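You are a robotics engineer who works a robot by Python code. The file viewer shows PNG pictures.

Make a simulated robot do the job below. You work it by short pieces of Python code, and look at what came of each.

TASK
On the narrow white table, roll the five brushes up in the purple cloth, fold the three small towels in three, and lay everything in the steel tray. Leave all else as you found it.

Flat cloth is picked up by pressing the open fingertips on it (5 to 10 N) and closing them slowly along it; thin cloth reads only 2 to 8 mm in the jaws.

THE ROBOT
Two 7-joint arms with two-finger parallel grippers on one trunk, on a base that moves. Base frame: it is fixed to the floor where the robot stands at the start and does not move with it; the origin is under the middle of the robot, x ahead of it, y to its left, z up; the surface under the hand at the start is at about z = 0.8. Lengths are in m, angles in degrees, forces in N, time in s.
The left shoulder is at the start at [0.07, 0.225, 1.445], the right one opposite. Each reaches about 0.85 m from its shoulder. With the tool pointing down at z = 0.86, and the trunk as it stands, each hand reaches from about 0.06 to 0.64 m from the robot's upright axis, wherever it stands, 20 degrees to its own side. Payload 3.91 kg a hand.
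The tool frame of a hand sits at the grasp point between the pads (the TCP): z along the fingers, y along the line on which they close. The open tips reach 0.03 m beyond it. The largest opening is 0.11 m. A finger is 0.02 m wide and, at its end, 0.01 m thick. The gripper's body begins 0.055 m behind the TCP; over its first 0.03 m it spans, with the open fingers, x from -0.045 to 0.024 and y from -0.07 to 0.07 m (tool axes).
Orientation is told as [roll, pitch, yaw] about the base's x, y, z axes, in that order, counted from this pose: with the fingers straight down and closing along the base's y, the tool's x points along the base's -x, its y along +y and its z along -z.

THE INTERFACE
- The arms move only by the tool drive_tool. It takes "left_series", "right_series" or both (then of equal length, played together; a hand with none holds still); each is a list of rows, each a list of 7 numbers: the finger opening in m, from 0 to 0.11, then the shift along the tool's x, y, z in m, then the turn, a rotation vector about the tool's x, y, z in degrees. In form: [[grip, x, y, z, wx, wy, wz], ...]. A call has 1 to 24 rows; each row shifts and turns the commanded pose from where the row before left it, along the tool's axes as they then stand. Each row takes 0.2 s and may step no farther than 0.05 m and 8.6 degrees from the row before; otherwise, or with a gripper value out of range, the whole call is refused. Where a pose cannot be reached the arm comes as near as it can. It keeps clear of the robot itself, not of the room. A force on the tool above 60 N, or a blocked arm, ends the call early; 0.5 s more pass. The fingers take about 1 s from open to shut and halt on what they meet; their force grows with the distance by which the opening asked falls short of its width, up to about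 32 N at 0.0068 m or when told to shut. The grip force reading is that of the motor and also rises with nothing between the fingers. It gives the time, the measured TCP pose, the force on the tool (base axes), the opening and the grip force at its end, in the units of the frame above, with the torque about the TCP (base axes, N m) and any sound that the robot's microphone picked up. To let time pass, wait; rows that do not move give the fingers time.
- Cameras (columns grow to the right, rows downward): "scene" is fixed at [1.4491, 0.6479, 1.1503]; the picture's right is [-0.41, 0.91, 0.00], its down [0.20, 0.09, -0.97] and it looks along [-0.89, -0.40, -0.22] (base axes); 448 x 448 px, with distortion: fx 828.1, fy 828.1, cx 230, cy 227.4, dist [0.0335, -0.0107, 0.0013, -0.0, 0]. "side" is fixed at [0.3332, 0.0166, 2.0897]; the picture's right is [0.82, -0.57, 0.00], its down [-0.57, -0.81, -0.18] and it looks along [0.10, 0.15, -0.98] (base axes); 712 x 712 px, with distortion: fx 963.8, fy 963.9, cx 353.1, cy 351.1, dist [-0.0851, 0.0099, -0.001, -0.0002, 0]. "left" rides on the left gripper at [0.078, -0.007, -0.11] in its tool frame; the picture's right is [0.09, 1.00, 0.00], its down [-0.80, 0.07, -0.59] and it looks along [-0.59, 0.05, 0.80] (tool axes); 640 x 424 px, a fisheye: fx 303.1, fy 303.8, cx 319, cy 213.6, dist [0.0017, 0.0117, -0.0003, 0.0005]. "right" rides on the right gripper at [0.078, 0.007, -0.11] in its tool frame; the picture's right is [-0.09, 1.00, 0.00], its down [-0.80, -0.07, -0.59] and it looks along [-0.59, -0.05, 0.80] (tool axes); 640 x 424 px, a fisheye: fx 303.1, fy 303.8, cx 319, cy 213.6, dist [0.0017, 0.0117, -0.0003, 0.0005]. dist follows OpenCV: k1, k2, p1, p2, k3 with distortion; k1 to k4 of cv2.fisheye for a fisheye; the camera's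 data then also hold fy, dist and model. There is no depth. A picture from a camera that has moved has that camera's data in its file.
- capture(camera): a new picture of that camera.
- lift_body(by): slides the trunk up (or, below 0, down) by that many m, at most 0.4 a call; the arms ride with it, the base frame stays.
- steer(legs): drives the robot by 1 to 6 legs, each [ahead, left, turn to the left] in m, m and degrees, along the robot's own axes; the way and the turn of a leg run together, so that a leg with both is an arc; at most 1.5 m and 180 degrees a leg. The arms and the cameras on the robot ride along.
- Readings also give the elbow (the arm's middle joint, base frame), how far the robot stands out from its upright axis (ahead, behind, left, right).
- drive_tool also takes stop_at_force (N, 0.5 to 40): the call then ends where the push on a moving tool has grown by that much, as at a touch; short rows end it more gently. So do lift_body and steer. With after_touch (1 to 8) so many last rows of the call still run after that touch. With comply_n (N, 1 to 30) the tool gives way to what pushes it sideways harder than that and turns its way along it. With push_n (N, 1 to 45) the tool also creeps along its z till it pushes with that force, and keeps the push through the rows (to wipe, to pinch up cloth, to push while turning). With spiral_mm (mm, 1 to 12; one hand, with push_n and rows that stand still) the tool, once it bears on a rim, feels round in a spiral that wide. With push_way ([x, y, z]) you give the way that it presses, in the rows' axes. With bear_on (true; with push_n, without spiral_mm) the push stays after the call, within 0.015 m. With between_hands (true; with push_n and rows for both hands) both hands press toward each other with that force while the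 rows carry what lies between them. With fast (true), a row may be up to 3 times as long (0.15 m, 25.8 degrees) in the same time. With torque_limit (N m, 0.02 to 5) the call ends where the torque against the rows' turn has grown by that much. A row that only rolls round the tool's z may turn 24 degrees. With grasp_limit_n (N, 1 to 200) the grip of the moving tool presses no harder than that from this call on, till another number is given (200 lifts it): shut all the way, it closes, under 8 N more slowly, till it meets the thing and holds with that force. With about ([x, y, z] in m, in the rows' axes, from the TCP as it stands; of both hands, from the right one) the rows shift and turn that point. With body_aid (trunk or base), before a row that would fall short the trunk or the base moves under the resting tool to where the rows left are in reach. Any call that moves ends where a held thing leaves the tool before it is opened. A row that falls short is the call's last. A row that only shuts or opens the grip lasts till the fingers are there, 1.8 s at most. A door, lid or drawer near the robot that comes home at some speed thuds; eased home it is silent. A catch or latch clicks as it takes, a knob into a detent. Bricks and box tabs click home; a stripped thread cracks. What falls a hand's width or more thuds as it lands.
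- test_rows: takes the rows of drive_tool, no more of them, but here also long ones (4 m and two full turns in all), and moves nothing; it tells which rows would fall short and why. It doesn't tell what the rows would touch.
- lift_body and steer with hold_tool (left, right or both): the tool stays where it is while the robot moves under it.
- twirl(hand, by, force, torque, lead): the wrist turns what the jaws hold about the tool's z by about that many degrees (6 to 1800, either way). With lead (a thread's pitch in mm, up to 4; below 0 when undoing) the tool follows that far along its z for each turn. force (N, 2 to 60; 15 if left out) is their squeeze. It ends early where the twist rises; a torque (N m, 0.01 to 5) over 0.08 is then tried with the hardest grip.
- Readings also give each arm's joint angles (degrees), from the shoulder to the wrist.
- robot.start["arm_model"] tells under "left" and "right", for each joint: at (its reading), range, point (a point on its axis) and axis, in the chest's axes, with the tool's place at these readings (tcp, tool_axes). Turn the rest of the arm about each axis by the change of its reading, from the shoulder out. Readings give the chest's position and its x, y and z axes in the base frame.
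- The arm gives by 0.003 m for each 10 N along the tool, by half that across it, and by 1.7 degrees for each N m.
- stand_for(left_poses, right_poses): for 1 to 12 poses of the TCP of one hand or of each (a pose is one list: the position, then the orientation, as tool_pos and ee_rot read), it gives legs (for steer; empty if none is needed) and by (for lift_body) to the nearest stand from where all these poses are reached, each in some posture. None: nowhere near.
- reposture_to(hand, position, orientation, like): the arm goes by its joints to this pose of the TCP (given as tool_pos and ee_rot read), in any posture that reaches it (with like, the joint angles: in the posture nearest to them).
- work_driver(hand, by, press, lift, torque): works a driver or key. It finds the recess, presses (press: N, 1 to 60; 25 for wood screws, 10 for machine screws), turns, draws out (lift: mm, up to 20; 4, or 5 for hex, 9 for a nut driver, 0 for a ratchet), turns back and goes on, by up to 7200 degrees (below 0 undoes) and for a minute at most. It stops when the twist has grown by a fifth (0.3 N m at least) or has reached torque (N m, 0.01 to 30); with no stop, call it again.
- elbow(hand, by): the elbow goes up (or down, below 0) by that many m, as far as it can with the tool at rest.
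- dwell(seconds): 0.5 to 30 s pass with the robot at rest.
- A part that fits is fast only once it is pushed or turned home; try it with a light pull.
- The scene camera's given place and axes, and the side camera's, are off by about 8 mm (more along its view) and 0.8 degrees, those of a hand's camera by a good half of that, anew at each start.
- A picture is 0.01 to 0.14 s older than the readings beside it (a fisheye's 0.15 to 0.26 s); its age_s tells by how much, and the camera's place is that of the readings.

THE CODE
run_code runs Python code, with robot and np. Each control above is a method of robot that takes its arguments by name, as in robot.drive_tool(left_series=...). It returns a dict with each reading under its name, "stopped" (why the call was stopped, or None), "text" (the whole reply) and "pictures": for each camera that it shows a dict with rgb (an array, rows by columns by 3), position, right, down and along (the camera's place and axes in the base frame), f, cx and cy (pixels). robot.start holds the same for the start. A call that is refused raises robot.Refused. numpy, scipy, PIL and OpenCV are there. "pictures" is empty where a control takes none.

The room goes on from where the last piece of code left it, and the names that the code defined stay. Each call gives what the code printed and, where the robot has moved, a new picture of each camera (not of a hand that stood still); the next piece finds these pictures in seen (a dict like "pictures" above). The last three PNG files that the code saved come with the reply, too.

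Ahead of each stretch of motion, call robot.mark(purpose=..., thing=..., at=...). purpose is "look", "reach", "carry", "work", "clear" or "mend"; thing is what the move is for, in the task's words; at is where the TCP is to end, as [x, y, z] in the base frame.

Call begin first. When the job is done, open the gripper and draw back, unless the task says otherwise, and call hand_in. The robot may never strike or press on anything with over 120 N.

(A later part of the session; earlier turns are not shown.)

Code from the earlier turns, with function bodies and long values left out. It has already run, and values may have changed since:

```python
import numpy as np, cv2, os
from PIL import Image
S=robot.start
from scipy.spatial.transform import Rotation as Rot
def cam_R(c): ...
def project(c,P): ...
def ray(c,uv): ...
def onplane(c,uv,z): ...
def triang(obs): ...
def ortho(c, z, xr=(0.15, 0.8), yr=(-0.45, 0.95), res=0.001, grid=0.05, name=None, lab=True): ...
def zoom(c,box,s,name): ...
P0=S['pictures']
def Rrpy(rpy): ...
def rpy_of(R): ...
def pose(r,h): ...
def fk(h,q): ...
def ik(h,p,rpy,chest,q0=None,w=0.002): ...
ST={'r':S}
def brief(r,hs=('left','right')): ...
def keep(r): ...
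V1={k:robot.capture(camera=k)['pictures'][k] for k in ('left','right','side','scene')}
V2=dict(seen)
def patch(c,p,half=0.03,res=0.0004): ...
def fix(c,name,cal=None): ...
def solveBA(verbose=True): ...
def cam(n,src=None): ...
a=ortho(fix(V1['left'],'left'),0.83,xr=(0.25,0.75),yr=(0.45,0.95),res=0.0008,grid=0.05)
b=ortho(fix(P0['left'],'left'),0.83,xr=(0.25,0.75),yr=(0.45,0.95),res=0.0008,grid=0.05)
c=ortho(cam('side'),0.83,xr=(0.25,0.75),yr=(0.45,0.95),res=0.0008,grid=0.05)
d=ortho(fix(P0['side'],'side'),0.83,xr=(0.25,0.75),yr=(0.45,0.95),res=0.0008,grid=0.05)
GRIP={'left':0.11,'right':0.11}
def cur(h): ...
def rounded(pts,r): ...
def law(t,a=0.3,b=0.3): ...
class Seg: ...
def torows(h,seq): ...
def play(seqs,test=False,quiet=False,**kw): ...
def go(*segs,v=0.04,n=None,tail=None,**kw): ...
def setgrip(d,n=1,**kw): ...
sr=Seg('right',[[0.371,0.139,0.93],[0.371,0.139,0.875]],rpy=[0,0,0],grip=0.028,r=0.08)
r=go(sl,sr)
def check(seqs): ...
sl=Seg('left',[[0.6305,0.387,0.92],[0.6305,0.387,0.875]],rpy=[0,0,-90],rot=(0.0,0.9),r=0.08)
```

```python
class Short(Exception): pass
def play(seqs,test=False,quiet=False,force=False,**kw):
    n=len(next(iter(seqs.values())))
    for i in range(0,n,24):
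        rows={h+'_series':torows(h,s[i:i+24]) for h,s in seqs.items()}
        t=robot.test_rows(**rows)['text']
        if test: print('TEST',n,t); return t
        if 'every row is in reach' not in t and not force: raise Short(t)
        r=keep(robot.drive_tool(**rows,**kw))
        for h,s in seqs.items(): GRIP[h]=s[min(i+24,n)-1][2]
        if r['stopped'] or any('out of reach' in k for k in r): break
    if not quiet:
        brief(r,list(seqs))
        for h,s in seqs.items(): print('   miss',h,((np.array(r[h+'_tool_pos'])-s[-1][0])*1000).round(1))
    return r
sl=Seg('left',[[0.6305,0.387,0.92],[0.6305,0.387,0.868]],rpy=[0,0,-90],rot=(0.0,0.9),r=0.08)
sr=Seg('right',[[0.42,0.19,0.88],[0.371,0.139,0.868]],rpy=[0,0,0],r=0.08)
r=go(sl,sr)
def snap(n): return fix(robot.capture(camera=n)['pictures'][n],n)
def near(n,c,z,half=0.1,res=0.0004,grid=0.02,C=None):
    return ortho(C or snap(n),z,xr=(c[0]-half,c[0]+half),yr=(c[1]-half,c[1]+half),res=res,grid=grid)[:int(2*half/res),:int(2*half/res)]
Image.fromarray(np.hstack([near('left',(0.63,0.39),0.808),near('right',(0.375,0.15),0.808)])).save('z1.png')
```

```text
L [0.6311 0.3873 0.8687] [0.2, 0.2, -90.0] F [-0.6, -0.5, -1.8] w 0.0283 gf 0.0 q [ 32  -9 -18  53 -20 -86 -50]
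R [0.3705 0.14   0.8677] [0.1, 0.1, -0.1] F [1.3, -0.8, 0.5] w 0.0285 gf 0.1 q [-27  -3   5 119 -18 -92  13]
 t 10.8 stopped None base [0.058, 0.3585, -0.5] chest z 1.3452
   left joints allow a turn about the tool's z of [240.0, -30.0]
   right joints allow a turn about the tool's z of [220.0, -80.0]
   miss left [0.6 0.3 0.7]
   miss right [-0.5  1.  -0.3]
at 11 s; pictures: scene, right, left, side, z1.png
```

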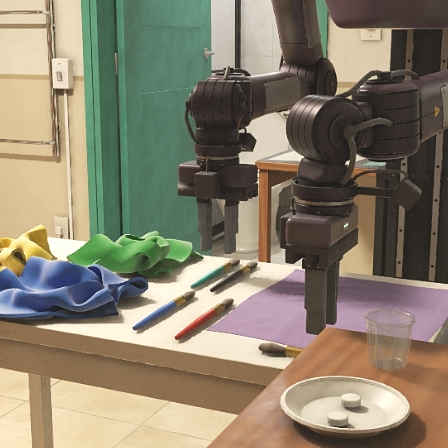

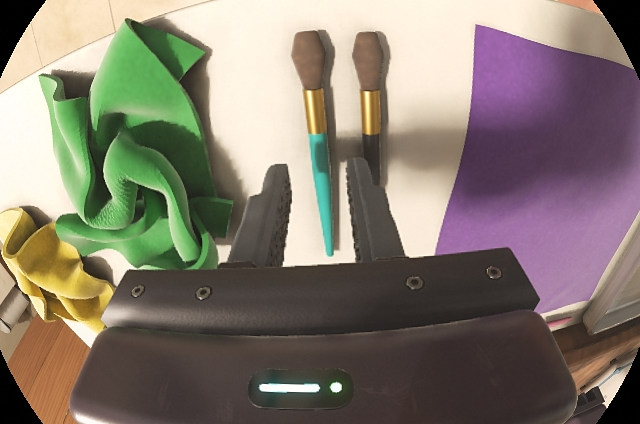

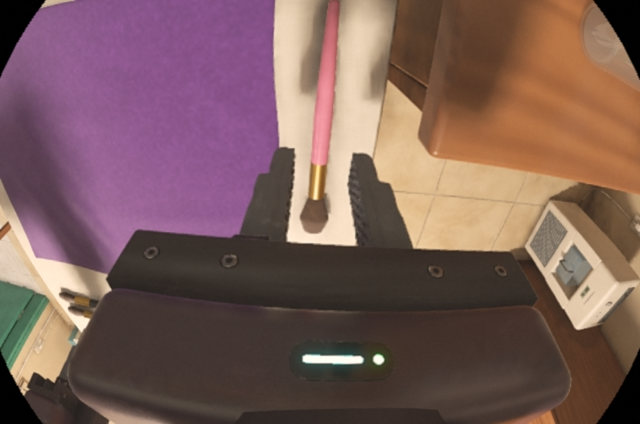

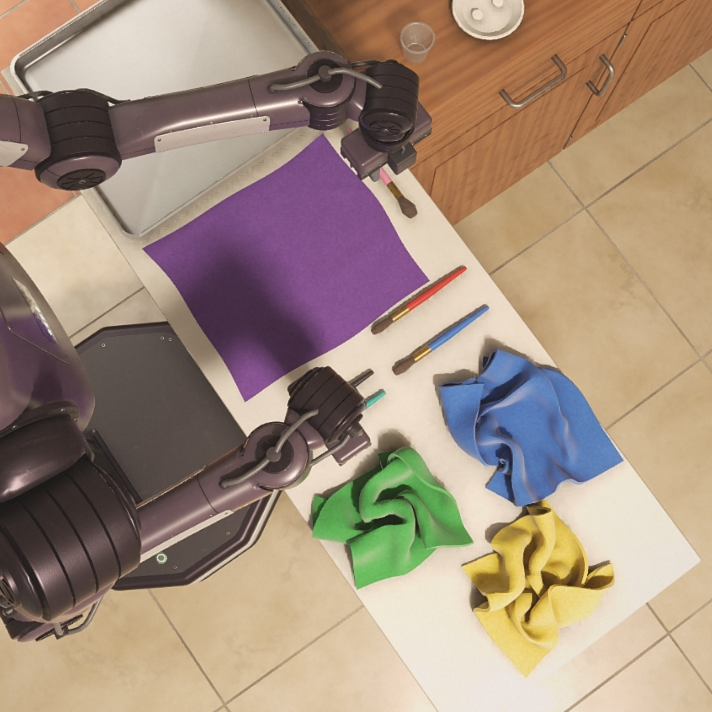

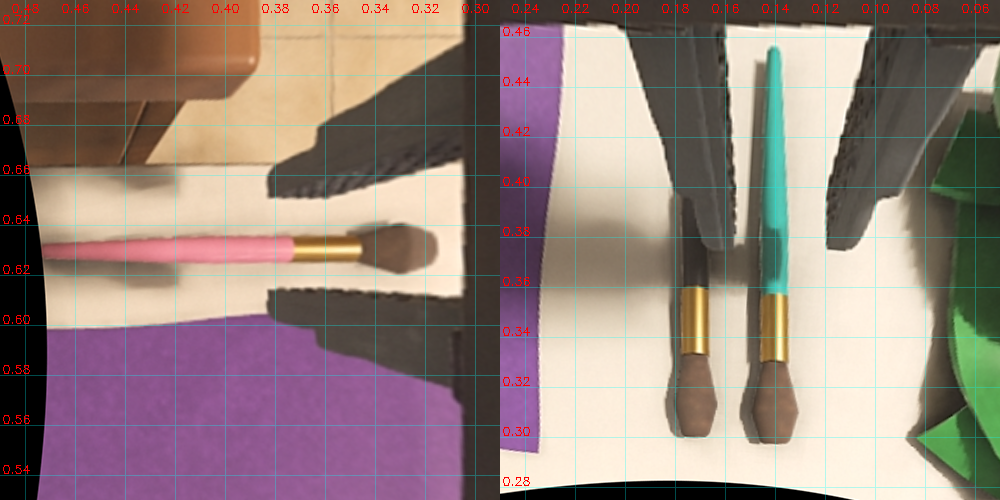

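```python
V4=dict(seen)
def line(h,p,n,g=None,R=None,p0=None):
    q,e=cur(h); q=q if p0 is None else np.array(p0,float); R=Rrpy(e) if R is None else R
    return [(q+(np.array(p,float)-q)*(i+1)/n,R,GRIP[h] if g is None else g) for i in range(n)]
robot.mark(purpose='reach',thing='pink brush (left hand) and teal brush (right hand)',at=[0.6305,0.387,0.834])
r=go(Seg('left',[[0.631,0.387,0.840]],rpy=[0,0,-90]),Seg('right',[[0.371,0.1385,0.840]],rpy=[0,0,0]),n=3,quiet=True)
r=play({'left':line('left',[0.631,0.387,0.829],6),'right':line('right',[0.371,0.1385,0.829],6)},stop_at_force=5)
print(r['text'])
```

```text
L [0.6309 0.3867 0.8305] [-0.2, 0.0, -90.0] F [-1.0, 0.6, 0.8] w 0.0284 gf 0.1 q [ 35 -10 -20  43 -18 -78 -50]
R [0.371  0.1386 0.8301] [0.0, 0.1, -0.1] F [-0.2, -1.1, 3.4] w 0.0284 gf 0.0 q [-26   0   3 112 -17 -86  14]
 t 13.4 stopped None base [0.058, 0.3585, -0.5] chest z 1.3453
   left joints allow a turn about the tool's z of [170.0, -30.0]
   right joints allow a turn about the tool's z of [240.0, -250.0]
   miss left [-0.1 -0.3  1.5]
   miss right [0.  0.1 1.1]
clock: 13.4
left_tool_pos: [0.6309, 0.3867, 0.8305]
left_ee_rot: [-0.2, 0.0, -90.0]
left_force: [-1.0, 0.6, 0.8]
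left_moment: [0.05, -0.21, 0.24]
left_gripper_width: 0.0284
left_grip_force: 0.1
left_joint angles: [34.8, -9.5, -19.7, 42.7, -18.4, -77.9, -50.3]
left_elbow: [0.315, 0.531, 1.114]
right_tool_pos: [0.371, 0.1386, 0.8301]
right_ee_rot: [0.0, 0.1, -0.1]
right_force: [-0.2, -1.1, 3.4]
right_moment: [-0.01, 0.01, 0.42]
right_gripper_width: 0.0284
right_grip_force: 0.0
right_joint angles: [-26.5, -0.2, 3.3, 112.2, -17.2, -85.5, 14.0]
right_elbow: [0.014, 0.138, 1.068]
left joints allow a turn about the tool's z of: [170.0, -30.0]
right joints allow a turn about the tool's z of: [240.0, -250.0]
trunk travel left (down, up): [-0.84, 0.1]
robot x, y, heading: [0.058, 0.3585, -0.5]
stands out: [0.63, 0.26, 0.29, 0.29]
chest position: [0.0639, 0.3622, 1.3453]
chest axes: [[1.0, -0.0026, -0.0024], [0.0026, 1.0, 0.0005], [0.0024, -0.0005, 1.0]]
at 13 s; pictures: scene, right, left, side
```

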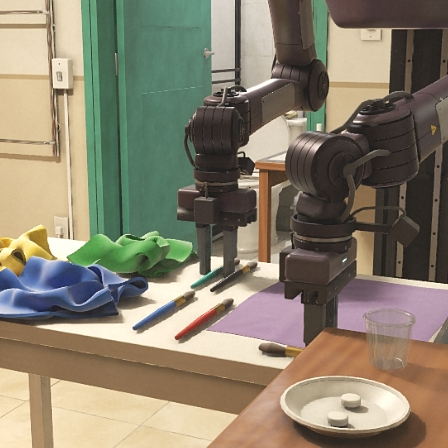

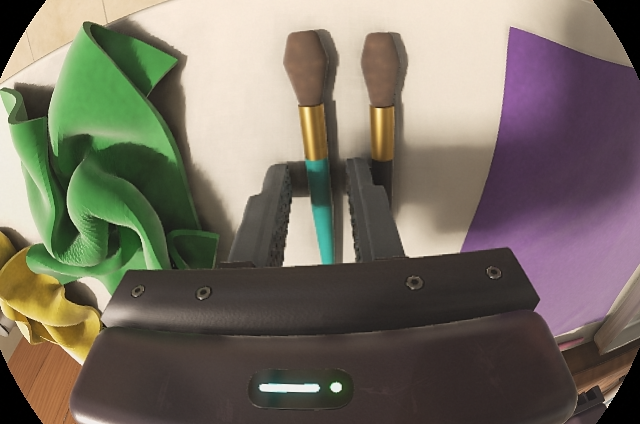

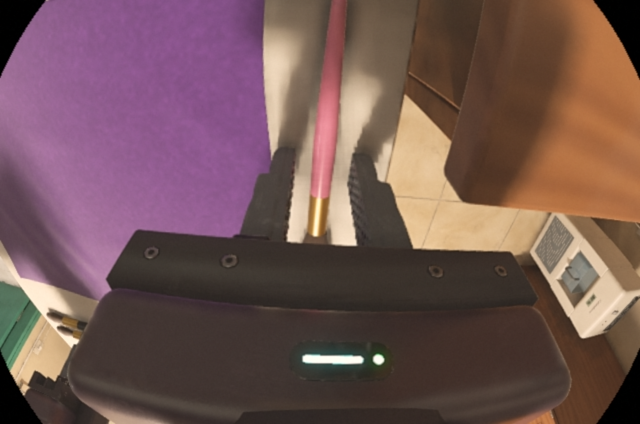

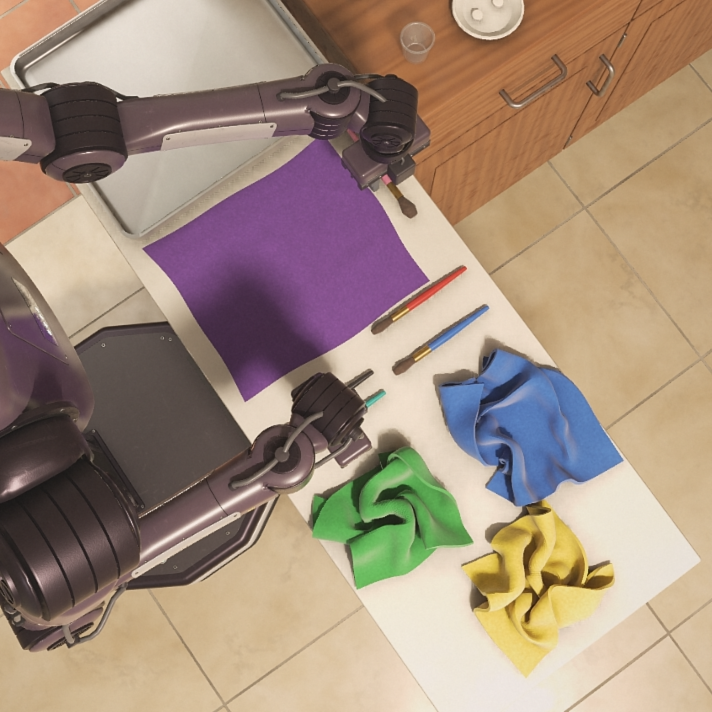

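```python
ZT=0.831
r=play({'left':line('left',[0.631,0.387,0.833],1),'right':line('right',[0.371,0.139,0.833],1)})
r=setgrip({'left':0.0,'right':0.0},grasp_limit_n=15)
```

```text
L [0.6318 0.3877 0.8312] [-0.3, 0.0, -90.0] F [0.0, -1.3, -4.2] w 0.0283 gf 0.0 q [ 35  -9 -20  43 -19 -78 -50]
R [0.3721 0.1389 0.8324] [0.1, 0.1, 0.0] F [0.7, -0.1, 1.6] w 0.0285 gf 0.0 q [-26   0   3 113 -17 -86  14]
 t 13.9 stopped None base [0.058, 0.3585, -0.5] chest z 1.3451
   left joints allow a turn about the tool's z of [170.0, -30.0]
   right joints allow a turn about the tool's z of [240.0, -240.0]
   miss left [ 0.8  0.7 -1.8]
   miss right [ 1.1 -0.1 -0.6]
L [0.6312 0.3876 0.8321] [0.0, -0.1, -90.0] F [-1.2, -0.3, -2.8] w 0.0109 gf 13.7 q [ 34  -9 -20  44 -19 -78 -50]
R [0.372  0.1388 0.8325] [0.1, -0.2, 0.0] F [0.0, 0.0, 1.6] w 0.0109 gf 12.9 q [-27   0   3 113 -17 -86  14]
 t 15.5 stopped None base [0.058, 0.3585, -0.5] chest z 1.3452
   left_mean force [-0.26, -0.53, -3.11]
   right_mean force [0.42, -0.39, 1.6]
   left joints allow a turn about the tool's z of [170.0, -30.0]
   right joints allow a turn about the tool's z of [240.0, -240.0]
at 16 s; pictures: scene, right, left, side
```

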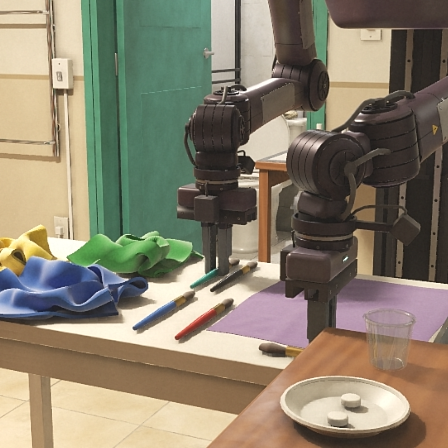

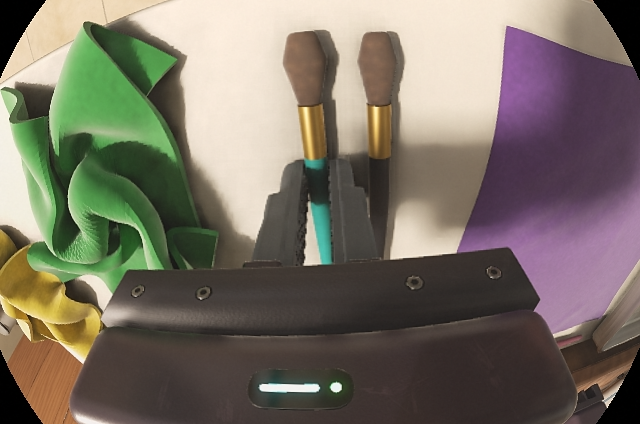

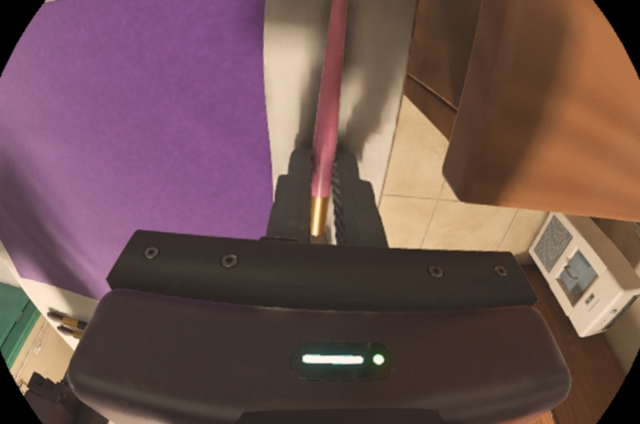

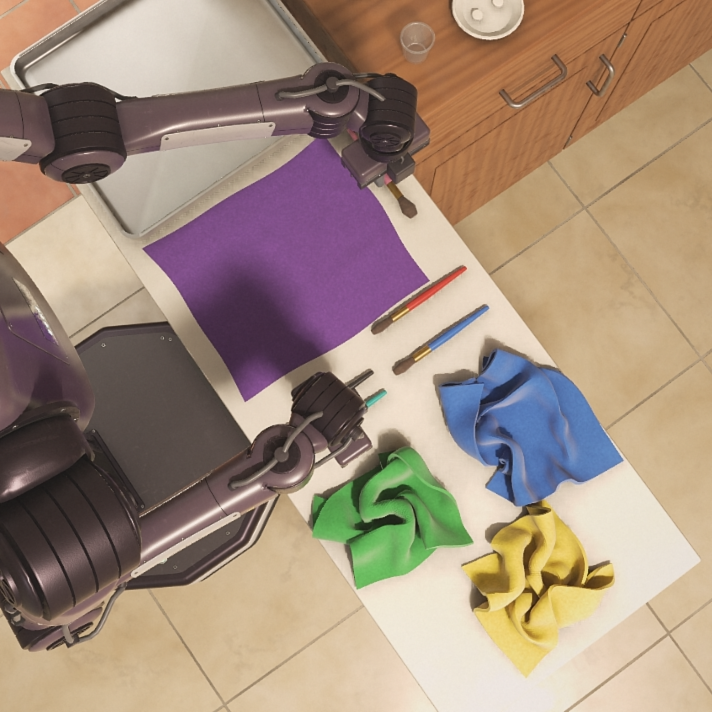

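```python
CMD={}
def meas(h):
    r=ST['r']; return np.array(r[h+'_tool_pos'],float),np.array(r[h+'_ee_rot'],float)
def resync(hs=('left','right')):
    for h in hs: CMD[h]=meas(h)
resync()
def cur(h): return CMD[h][0].copy(),CMD[h][1].copy()
def play(seqs,test=False,quiet=False,force=False,**kw):
    n=len(next(iter(seqs.values())))
    for i in range(0,n,24):
        rows={h+'_series':torows(h,s[i:i+24]) for h,s in seqs.items()}
        t=robot.test_rows(**rows)['text']
        if test: print('TEST',n,t); return t
        if 'every row is in reach' not in t and not force: raise Short(t)
        r=keep(robot.drive_tool(**rows,**kw))
        for h,s in seqs.items():
            q=s[min(i+24,n)-1]; GRIP[h]=q[2]; CMD[h]=(np.array(q[0],float),rpy_of(q[1]))
        if r['stopped'] or any('out of reach' in k for k in r) or 'push_n' in kw or 'comply_n' in kw:
            resync(list(seqs))
            if r['stopped'] or any('out of reach' in k for k in r): break
    if not quiet:
        brief(r,list(seqs))
        for h,s in seqs.items(): print('   miss',h,((np.array(r[h+'_tool_pos'])-s[-1][0])*1000).round(1))
    return r
def brief(r,hs=('left','right')):
    for h in hs:
        print(h[0].upper(),np.round(r[h+'_tool_pos'],4),r[h+'_ee_rot'],'F',r[h+'_force'],'w',r[h+'_gripper_width'],'gf',r[h+'_grip_force'],'q',np.round(r[h+'_joint angles']).astype(int))
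    print(' t',r['clock'],'stopped',r['stopped'],'base',r['robot x, y, heading'],'chest z',r['chest position'][2])
    for k in r:
        if k not in S and 'joints allow' not in k: print('  ',k,r[k])
robot.mark(purpose='carry',thing='pink brush onto the purple cloth',at=[0.523,0.354,0.8355])
r=go(Seg('left',[[0.631,0.387,0.868],[0.523,0.354,0.868],[0.523,0.354,0.8355]],rpy=[0,0,-90],r=0.03),v=0.03)
```

```text
L [0.5231 0.3543 0.8353] [0.0, -0.1, -90.0] F [0.5, 0.4, -3.9] w 0.0109 gf 13.7 q [ 21  -5 -27  65 -56 -83  -8]
 t 18.7 stopped None base [0.058, 0.3585, -0.5] chest z 1.3448
   miss left [ 0.1  0.3 -0.2]
at 19 s; pictures: scene, left, side
```

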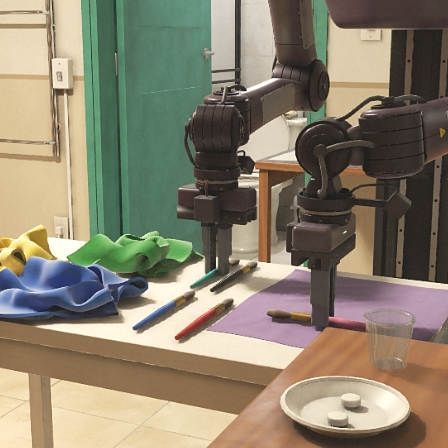

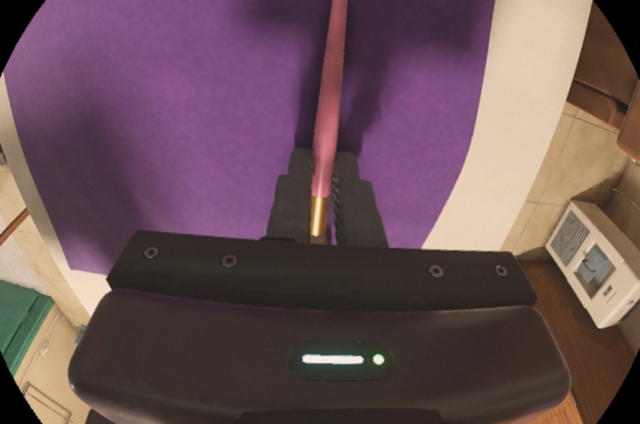

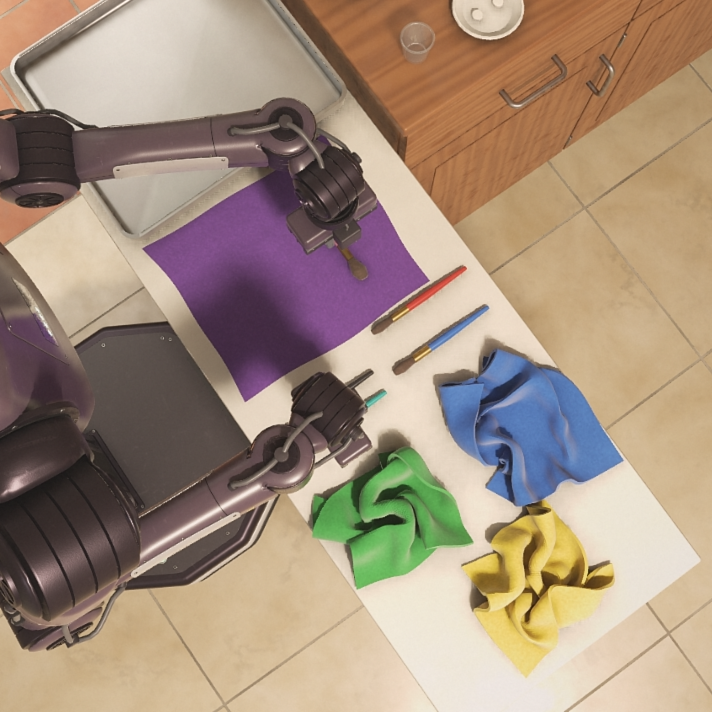

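```python
robot.mark(purpose='clear',thing='pink brush',at=[0.50,0.61,0.89])
setgrip({'left':0.02})
robot.mark(purpose='carry',thing='teal brush onto the purple cloth',at=[0.498,0.370,0.836])
sl=Seg('left',[[0.523,0.354,0.885],[0.50,0.61,0.89]],rpy=[0,0,-90],r=0.035,win=(0,0.7))
sr=Seg('right',[[0.372,0.139,0.875],[0.44,0.25,0.878],[0.498,0.370,0.872],[0.498,0.370,0.836]],rpy=[0,0,-90],rot=(0.15,0.82),r=0.03)
r=go(sl,sr,n=22)
```

```text
L [0.5236 0.3537 0.8356] [-0.1, 0.0, -90.0] F [-0.3, -0.3, -3.9] w 0.0199 gf 0.1 q [ 22  -5 -27  65 -56 -83  -8]
 t 19.2 stopped None base [0.058, 0.3585, -0.5] chest z 1.3448
   left_mean force [-0.01, 0.01, -4.01]
   right_mean force [-0.33, -0.77, 1.43]
L [0.4997 0.6095 0.8899] [-0.1, -0.1, -90.0] F [-1.4, -2.1, -3.7] w 0.0199 gf 0.1 q [  -1   -4   12  100  -26 -100  -76]
R [0.4958 0.3703 0.8358] [-0.2, -0.2, -89.6] F [0.9, -0.7, 0.8] w 0.0109 gf 13.6 q [  9  -7 -36  77  27 -89 100]
 t 25.7 stopped None base [0.058, 0.3585, -0.5] chest z 1.3451
   miss left [-0.3 -0.5 -0.1]
   miss right [-2.2  0.3 -0.2]
at 26 s; pictures: scene, right, left, side
```

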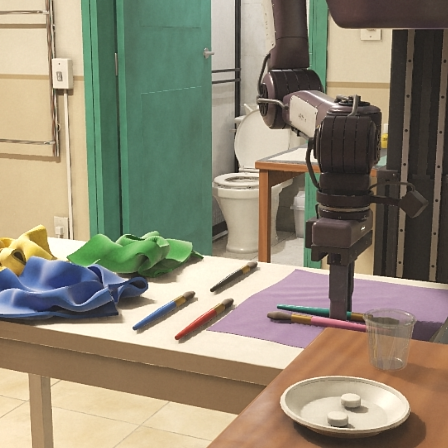

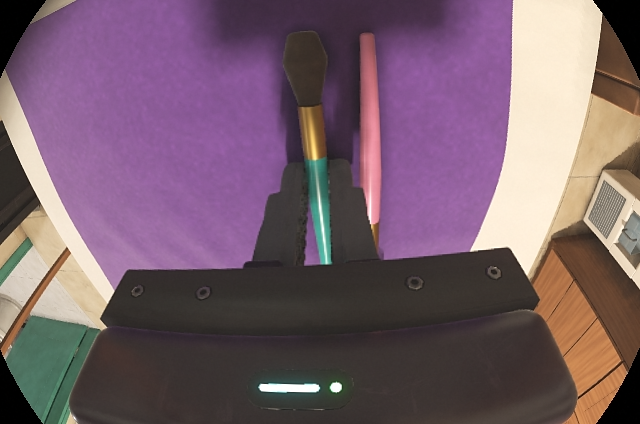

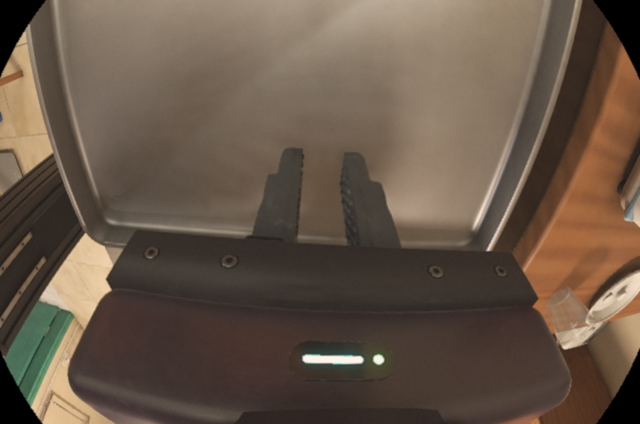

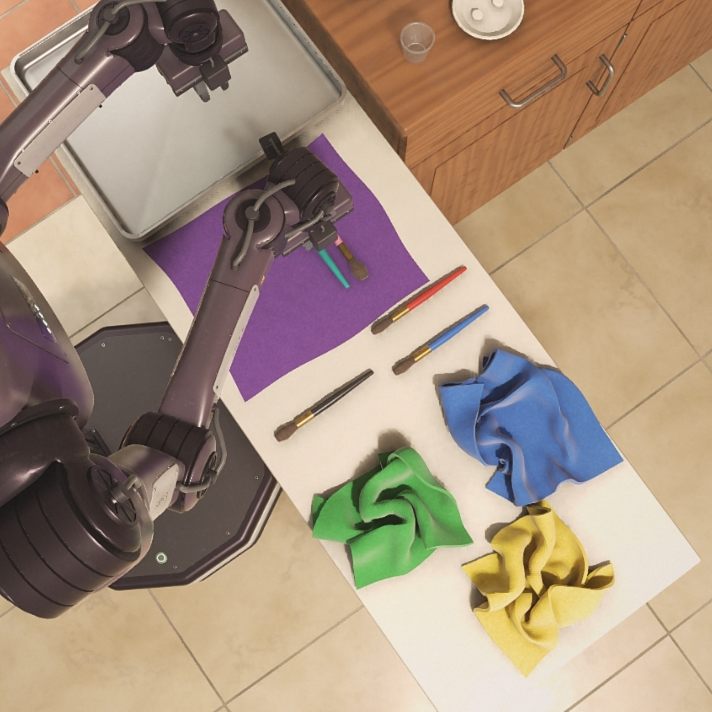

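```python
robot.mark(purpose='clear',thing='teal brush',at=[0.498,0.370,0.872])
setgrip({'right':0.019})
robot.mark(purpose='reach',thing='black brush',at=[0.373,0.1725,0.833])
r=go(Seg('right',[[0.497,0.370,0.875],[0.373,0.1725,0.875],[0.373,0.1725,0.833]],rpy=[0,0,0],rot=(0.14,0.86),grip=0.03,gat=0.25,r=0.035))
r=setgrip({'right':0.0})
assert 0.008<r['right_gripper_width']<0.014
robot.mark(purpose='carry',thing='black brush onto the purple cloth',at=[0.472,0.354,0.836])
r=go(Seg('right',[[0.373,0.1725,0.872],[0.472,0.354,0.872],[0.472,0.354,0.8358]],rpy=[0,0,90],rot=(0.14,0.86),r=0.03))
```

```text
R [0.4958 0.3707 0.8361] [-0.2, -0.3, -89.6] F [1.2, -0.6, 0.9] w 0.0189 gf 0.1 q [  9  -7 -36  77  27 -89 100]
 t 26.4 stopped None base [0.058, 0.3585, -0.5] chest z 1.3451
   left_mean force [-1.31, -1.99, -3.59]
   right_mean force [1.11, -0.72, 0.99]
R [0.3717 0.1722 0.8336] [0.0, 0.0, 0.3] F [0.1, -1.6, 1.4] w 0.0299 gf 0.1 q [-26   3  -4 112 -17 -86  21]
 t 31.0 stopped None base [0.058, 0.3585, -0.5] chest z 1.3447
   miss right [-1.3 -0.3  0.6]
R [0.372  0.1721 0.8334] [0.0, 0.3, 0.3] F [-0.2, -0.3, 0.9] w 0.0108 gf 15.3 q [-26   3  -4 112 -17 -87  21]
 t 32.8 stopped None base [0.058, 0.3585, -0.5] chest z 1.3447
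   left_mean force [-1.27, -2.01, -3.63]
   right_mean force [0.13, -0.66, 1.83]
Traceback (most recent call last):
  File "code17", line 9, in <module>
    r=go(Seg('right',[[0.373,0.1725,0.872],[0.472,0.354,0.872],[0.472,0.354,0.8358]],rpy=[0,0,90],rot=(0.14,0.86),r=0.03))
  File "code10", line 60, in go
    return play(seqs,**kw)
  File "code15", line 15, in play
    if 'every row is in reach' not in t and not force: raise Short(t)
                                                       ^^^^^^^^^^^^^^
Short: right hand would fall short: row 8, 9, 10, 11, 12, 13, 14 (row 8: the arm would meet the robot's body; short by 0.018 m and 8.0 degrees; another posture of the arm reaches the last pose; with body_aid the robot looks for a place from which the rows are in reach)
at 33 s; pictures: scene, right, side
```

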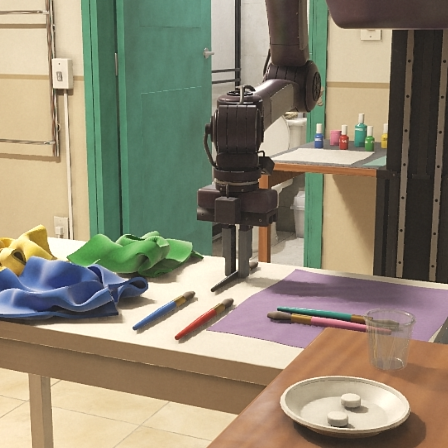

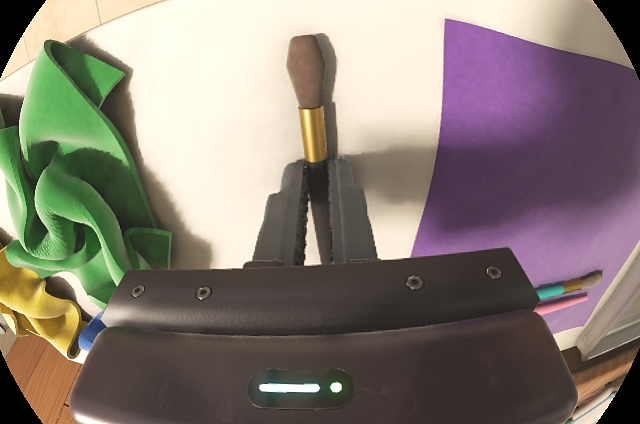

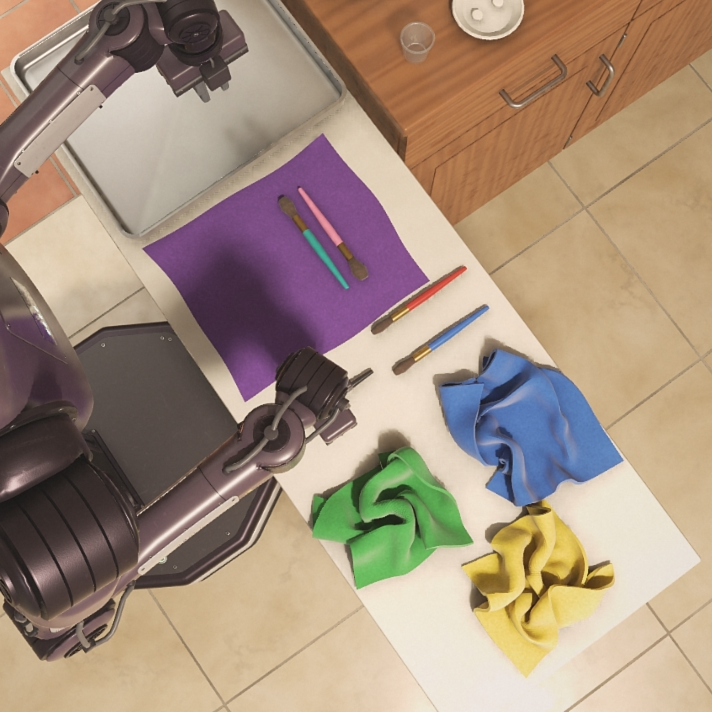

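```python
def ok(*segs,v=0.04,n=None):
    n=n or max(s.need(v) for s in segs)
    t=robot.test_rows(**{s.h+'_series':torows(s.h,s.seq(n)[:24]) for s in segs})['text']
    return ('every row is in reach' in t),n,t
good=None
for z,mid,rot in [(0.858,None,(0.14,0.86)),(0.852,None,(0.14,0.86)),(0.858,[0.45,0.22],(0.3,0.9)),(0.852,[0.46,0.22],(0.3,0.9))]:
    vias=[[0.373,0.1725,z]]+([[mid[0],mid[1],z]] if mid else [])+[[0.472,0.354,z+0.004],[0.472,0.354,0.8358]]
    s=Seg('right',vias,rpy=[0,0,90],rot=rot,r=0.04); o=ok(s); print(z,mid,o)
    if o[0] and good is None: good=s
```

```text
0.858 None (True, 18, 'every row is in reach')
0.852 None (True, 18, 'every row is in reach')
0.858 [0.45, 0.22] (True, 22, 'every row is in reach')
0.852 [0.46, 0.22] (True, 22, 'every row is in reach')
at 33 s; pictures: scene, side
```

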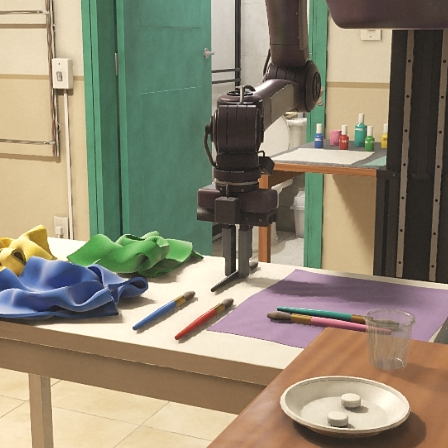

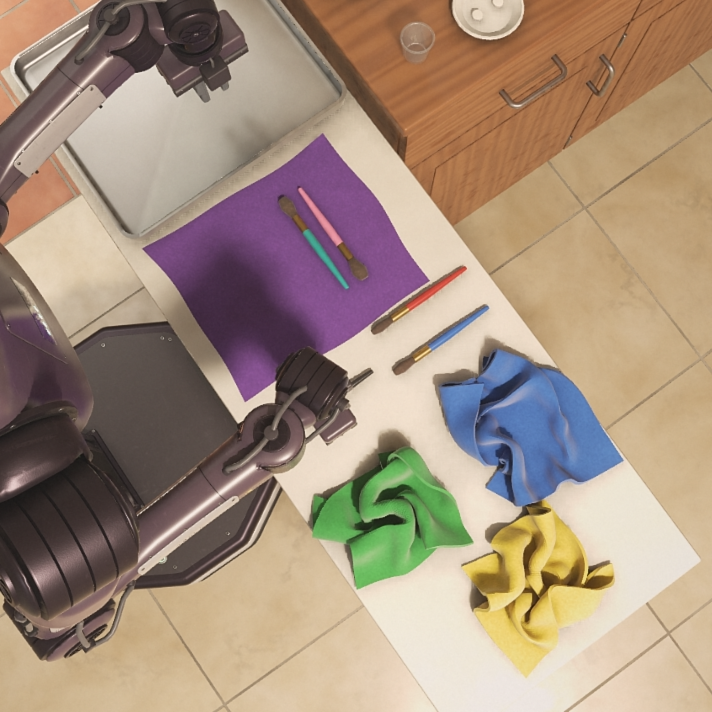

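```python
robot.mark(purpose='carry',thing='black brush onto the purple cloth',at=[0.471,0.354,0.836])
r=go(Seg('right',[[0.373,0.1725,0.859],[0.471,0.354,0.862],[0.471,0.354,0.8358]],rpy=[0,0,90],rot=(0.14,0.86),r=0.04))
near_=near('right',(0.50,0.33),0.809,half=0.12)
Image.fromarray(near_).save('z1.png')
```

```text
R [0.4688 0.3549 0.8351] [-0.1, -0.1, 90.2] F [0.4, -1.3, 2.6] w 0.0108 gf 16.2 q [  6  -2 -27  84 -37 -89 -27]
 t 37.1 stopped None base [0.058, 0.3585, -0.5] chest z 1.3447
   miss right [-2.2  0.9 -0.7]
at 37 s; pictures: scene, right, side, z1.png
```

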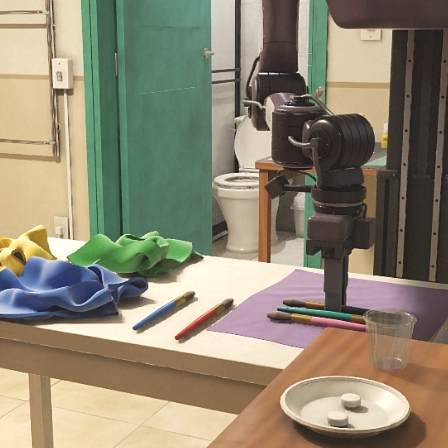

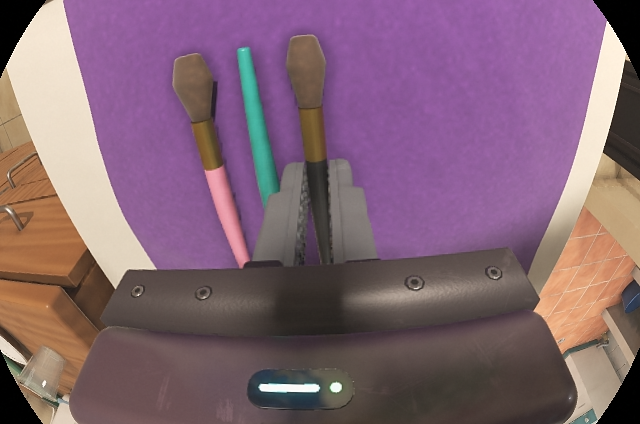

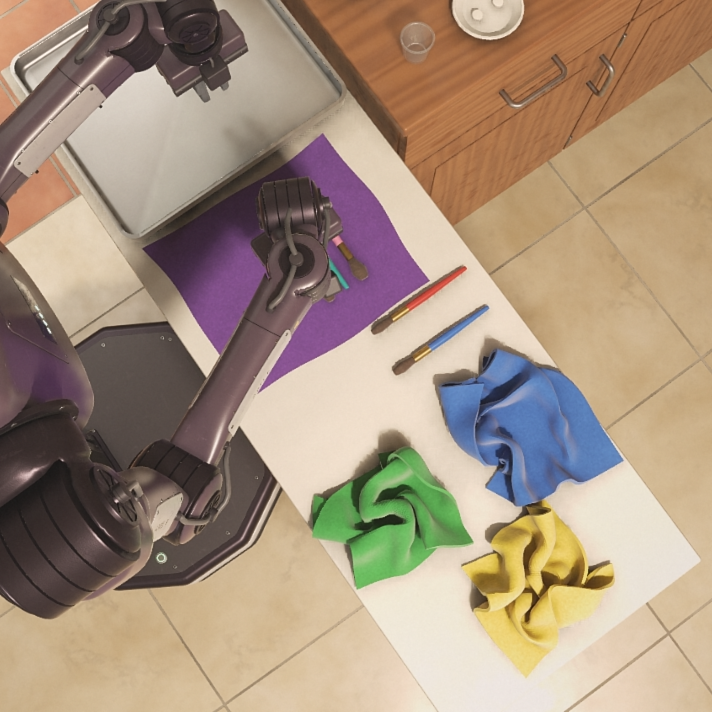

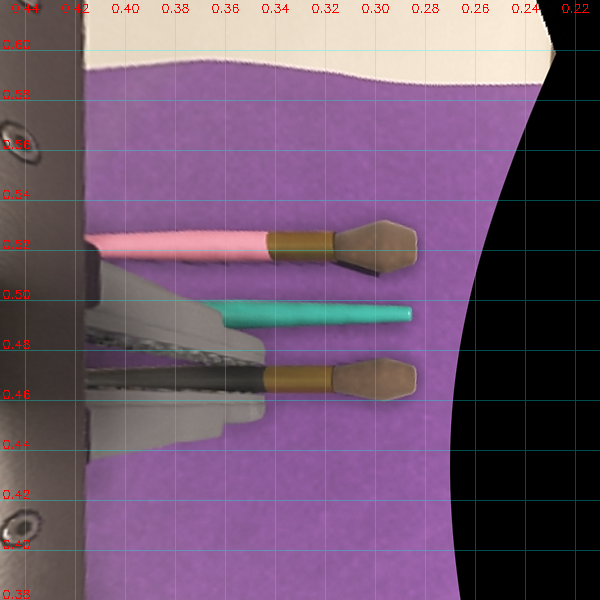

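```python
def soft(hs,k=0.7):
    for h in hs:
        p,e=meas(h); c,ce=CMD[h]; Rc=Rrpy(ce); d=Rot.from_matrix(Rrpy(e)@Rc.T).as_rotvec()
        CMD[h]=(c+k*(p-c),rpy_of(Rot.from_rotvec(d*k*0.6).as_matrix()@Rc))
setgrip({'right':0.019}); soft(['right'],0.9)
robot.mark(purpose='work',thing='draw the three brushes together on the cloth',at=[0.4965,0.362,0.8365])
R=Rrpy([0,0,90])
seq=[([0.469,0.355,0.845],0.019),([0.470,0.356,0.856],0.019),([0.476,0.358,0.861],0.08),([0.486,0.360,0.862],0.08),([0.494,0.362,0.860],0.08),([0.4955,0.362,0.856],0.08),([0.4955,0.362,0.852],0.08),([0.4955,0.362,0.848],0.08),([0.4955,0.362,0.841],0.08),([0.4955,0.362,0.8365],0.08)]
r=play({'right':[(np.array(p),R,g) for p,g in seq]})
r=setgrip({'right':0.038},grasp_limit_n=4)
Image.fromarray(near('right',(0.50,0.33),0.809,half=0.12)).save('z1.png')
```

```text
R [0.4689 0.3551 0.8355] [-0.1, 0.0, 90.2] F [0.3, -1.1, 2.8] w 0.0188 gf 0.2 q [  6  -2 -27  84 -37 -89 -27]
 t 37.6 stopped None base [0.058, 0.3585, -0.5] chest z 1.3447
   left_mean force [-1.33, -1.9, -3.77]
   right_mean force [0.37, -1.27, 2.65]
R [0.4959 0.3619 0.8363] [0.1, 0.1, 90.3] F [0.8, -0.6, 0.8] w 0.0802 gf 0.0 q [ 11  -4 -26  77 -36 -89 -28]
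 t 39.9 stopped None base [0.058, 0.3585, -0.5] chest z 1.3447
   miss right [ 0.4 -0.1 -0.2]
R [0.4953 0.3625 0.8373] [0.0, 0.2, 90.3] F [0.9, -1.5, 3.3] w 0.0395 gf 10.2 q [ 11  -4 -26  78 -36 -89 -28]
 t 43.3 stopped None base [0.058, 0.3585, -0.5] chest z 1.3448
   left_mean force [-1.31, -1.88, -3.79]
   right_mean force [0.28, -0.95, 0.7]
at 44 s; pictures: scene, right, side, z1.png
```

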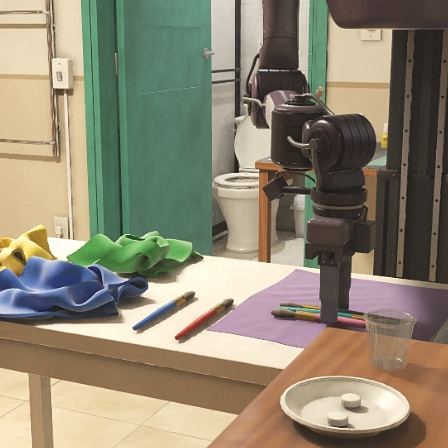

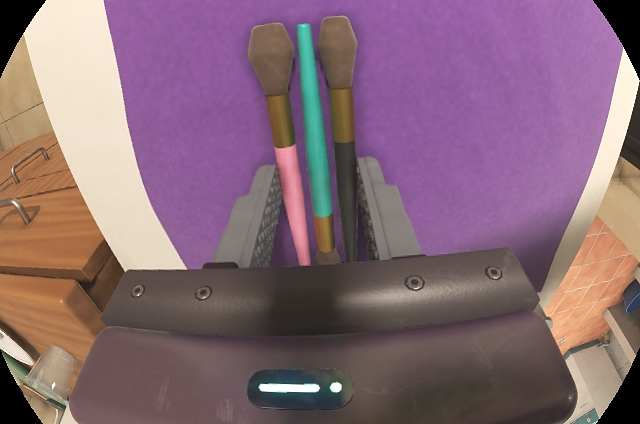

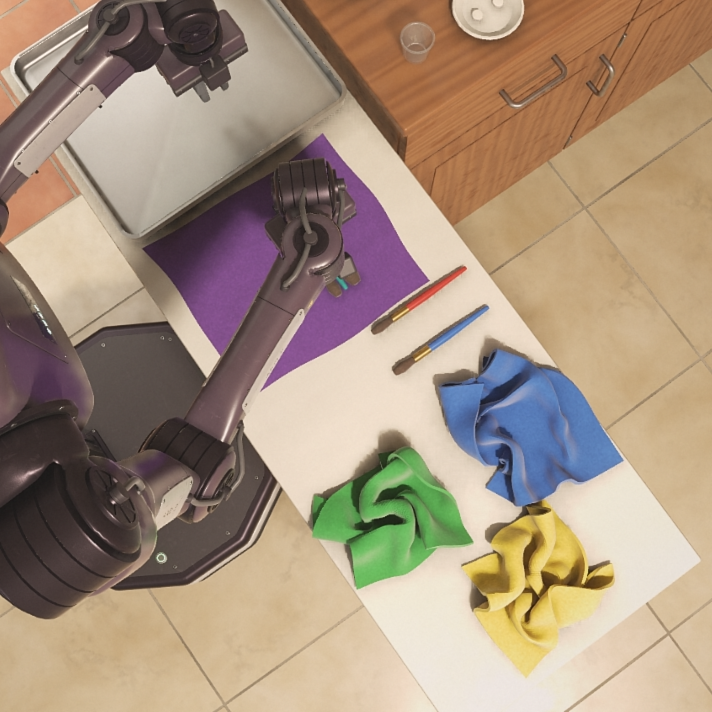

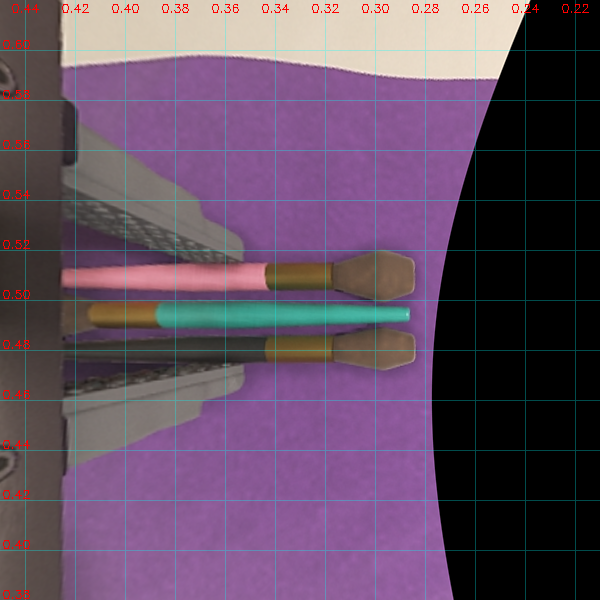

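```python
setgrip({'right':0.05})
robot.mark(purpose='reach',thing='red and blue brushes',at=[0.557,0.185,0.8355])
s=Seg('right',[[0.4955,0.362,0.868],[0.557,0.185,0.868],[0.557,0.185,0.8355]],rpy=[0,0,0],rot=(0.14,0.86),grip=0.083,gat=0.25,r=0.035)
r=go(s)
Image.fromarray(near('right',(0.55,0.185),0.807,half=0.1)).save('z1.png')
```

```text
R [0.4959 0.3619 0.8366] [0.1, 0.3, 90.3] F [-0.2, -0.7, 0.6] w 0.0503 gf 0.0 q [ 11  -4 -26  77 -36 -89 -28]
 t 44.3 stopped None base [0.058, 0.3585, -0.5] chest z 1.3447
   left_mean force [-1.29, -1.86, -3.78]
   right_mean force [0.19, -0.91, 1.84]
R [0.5574 0.1848 0.835 ] [0.1, 0.2, 0.1] F [0.8, 0.0, 1.7] w 0.0833 gf 0.0 q [ 10  -2 -10  78  25 -89 -15]
 t 48.3 stopped None base [0.058, 0.3585, -0.5] chest z 1.3453
   miss right [ 0.4 -0.2 -0.5]
at 48 s; pictures: scene, right, side, z1.png
```

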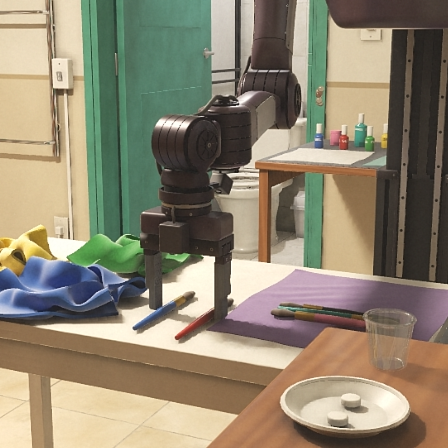

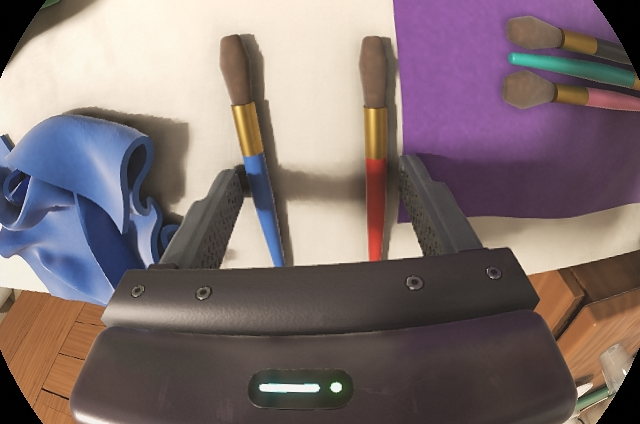

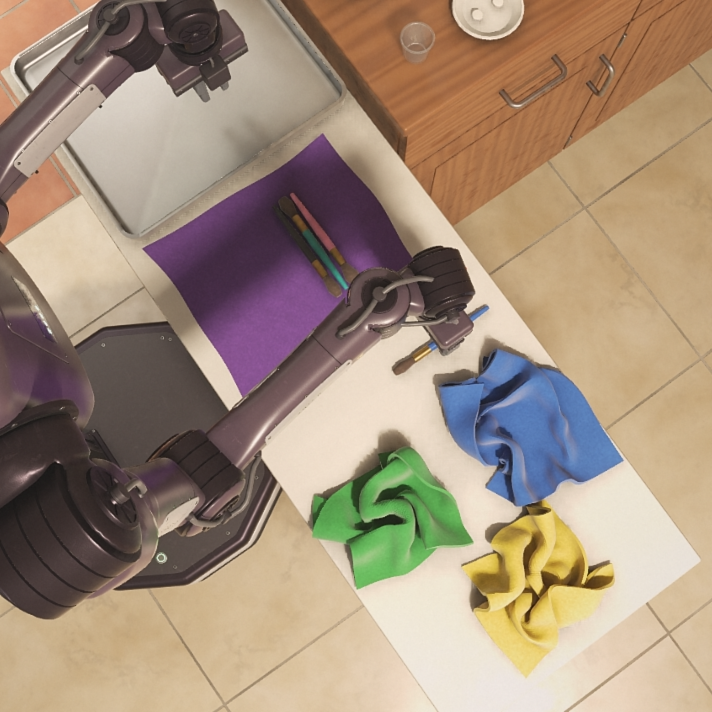

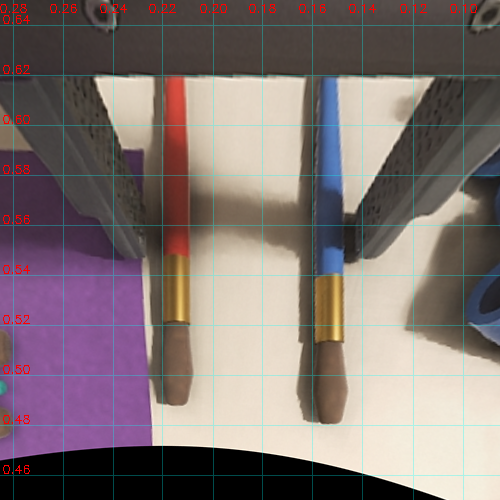

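```python
R=Rrpy([0,0,0])
seq=[(0.8356,0.074),(0.8356,0.065),(0.8355,0.056),(0.835,0.047),(0.834,0.038),(0.8335,0.030),(0.8333,0.0)]
r=play({'right':[(np.array([0.557,0.185,z]),R,g) for z,g in seq]},grasp_limit_n=15)
r=setgrip({'right':0.0})
```

```text
R [0.5574 0.185  0.8337] [0.0, 0.1, 0.2] F [0.7, -0.9, 4.4] w 0.0222 gf 14.9 q [ 10  -2 -10  78  25 -88 -15]
 t 57.1 stopped None base [0.058, 0.3585, -0.5] chest z 1.3453
   miss right [0.4 0.  0.4]
R [0.5574 0.185  0.8337] [0.0, 0.1, 0.2] F [0.8, -0.7, 4.3] w 0.0222 gf 14.7 q [ 10  -2 -10  78  25 -88 -15]
 t 57.8 stopped None base [0.058, 0.3585, -0.5] chest z 1.3453
   left_mean force [-1.33, 0.0, -1.99]
   right_mean force [0.79, -0.83, 4.27]
at 58 s; pictures: scene, right, side
```

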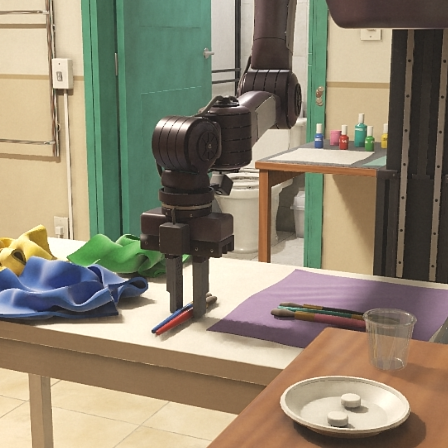

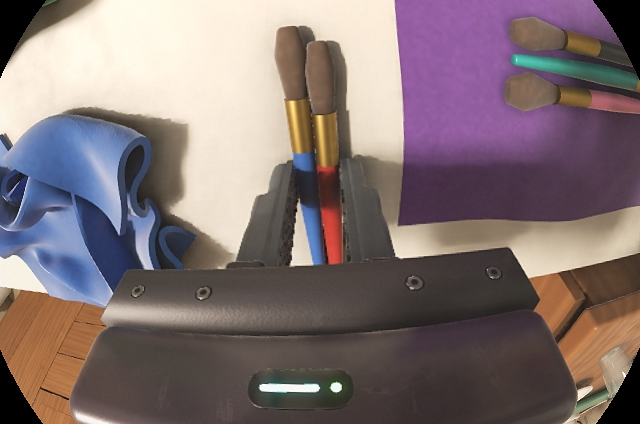

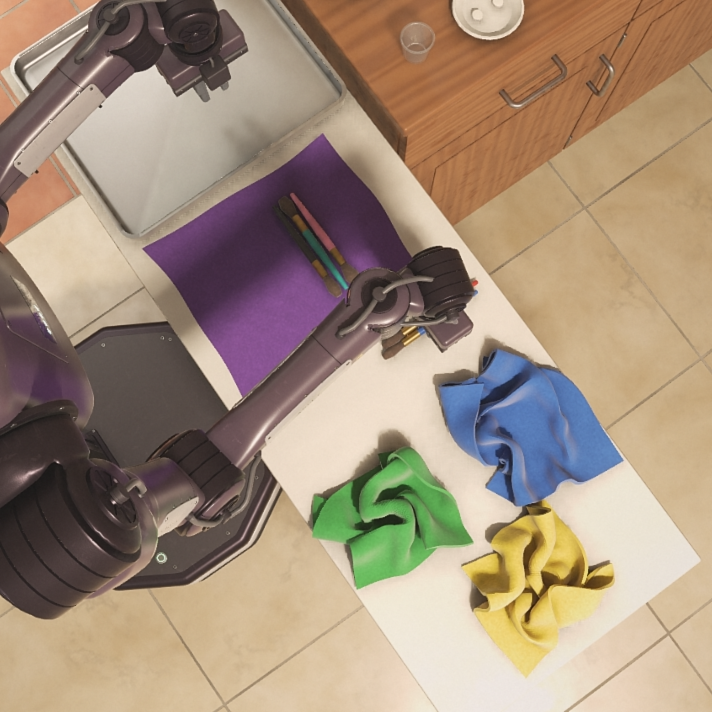

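```python
robot.mark(purpose='carry',thing='red and blue brushes onto the bundle on the cloth',at=[0.495,0.369,0.847])
r=go(Seg('right',[[0.557,0.185,0.875],[0.495,0.369,0.878],[0.495,0.369,0.8485]],rpy=[0,0,-90],rot=(0.14,0.84),r=0.03))
Image.fromarray(near('right',(0.50,0.40),0.817,half=0.1)).save('z1.png')
zoom(snap('scene'),(250,270,400,350),8,'z2.png');
```

```text
R [0.4954 0.3687 0.8486] [-0.2, -0.1, -89.8] F [0.3, -0.2, 0.9] w 0.0218 gf 13.7 q [ 10  -8 -39  78  41 -91  88]
 t 65.9 stopped None base [0.058, 0.3585, -0.5] chest z 1.3448
   miss right [ 0.4 -0.3  0.1]
at 68 s; pictures: scene, right, side, z1.png, z2.png
```

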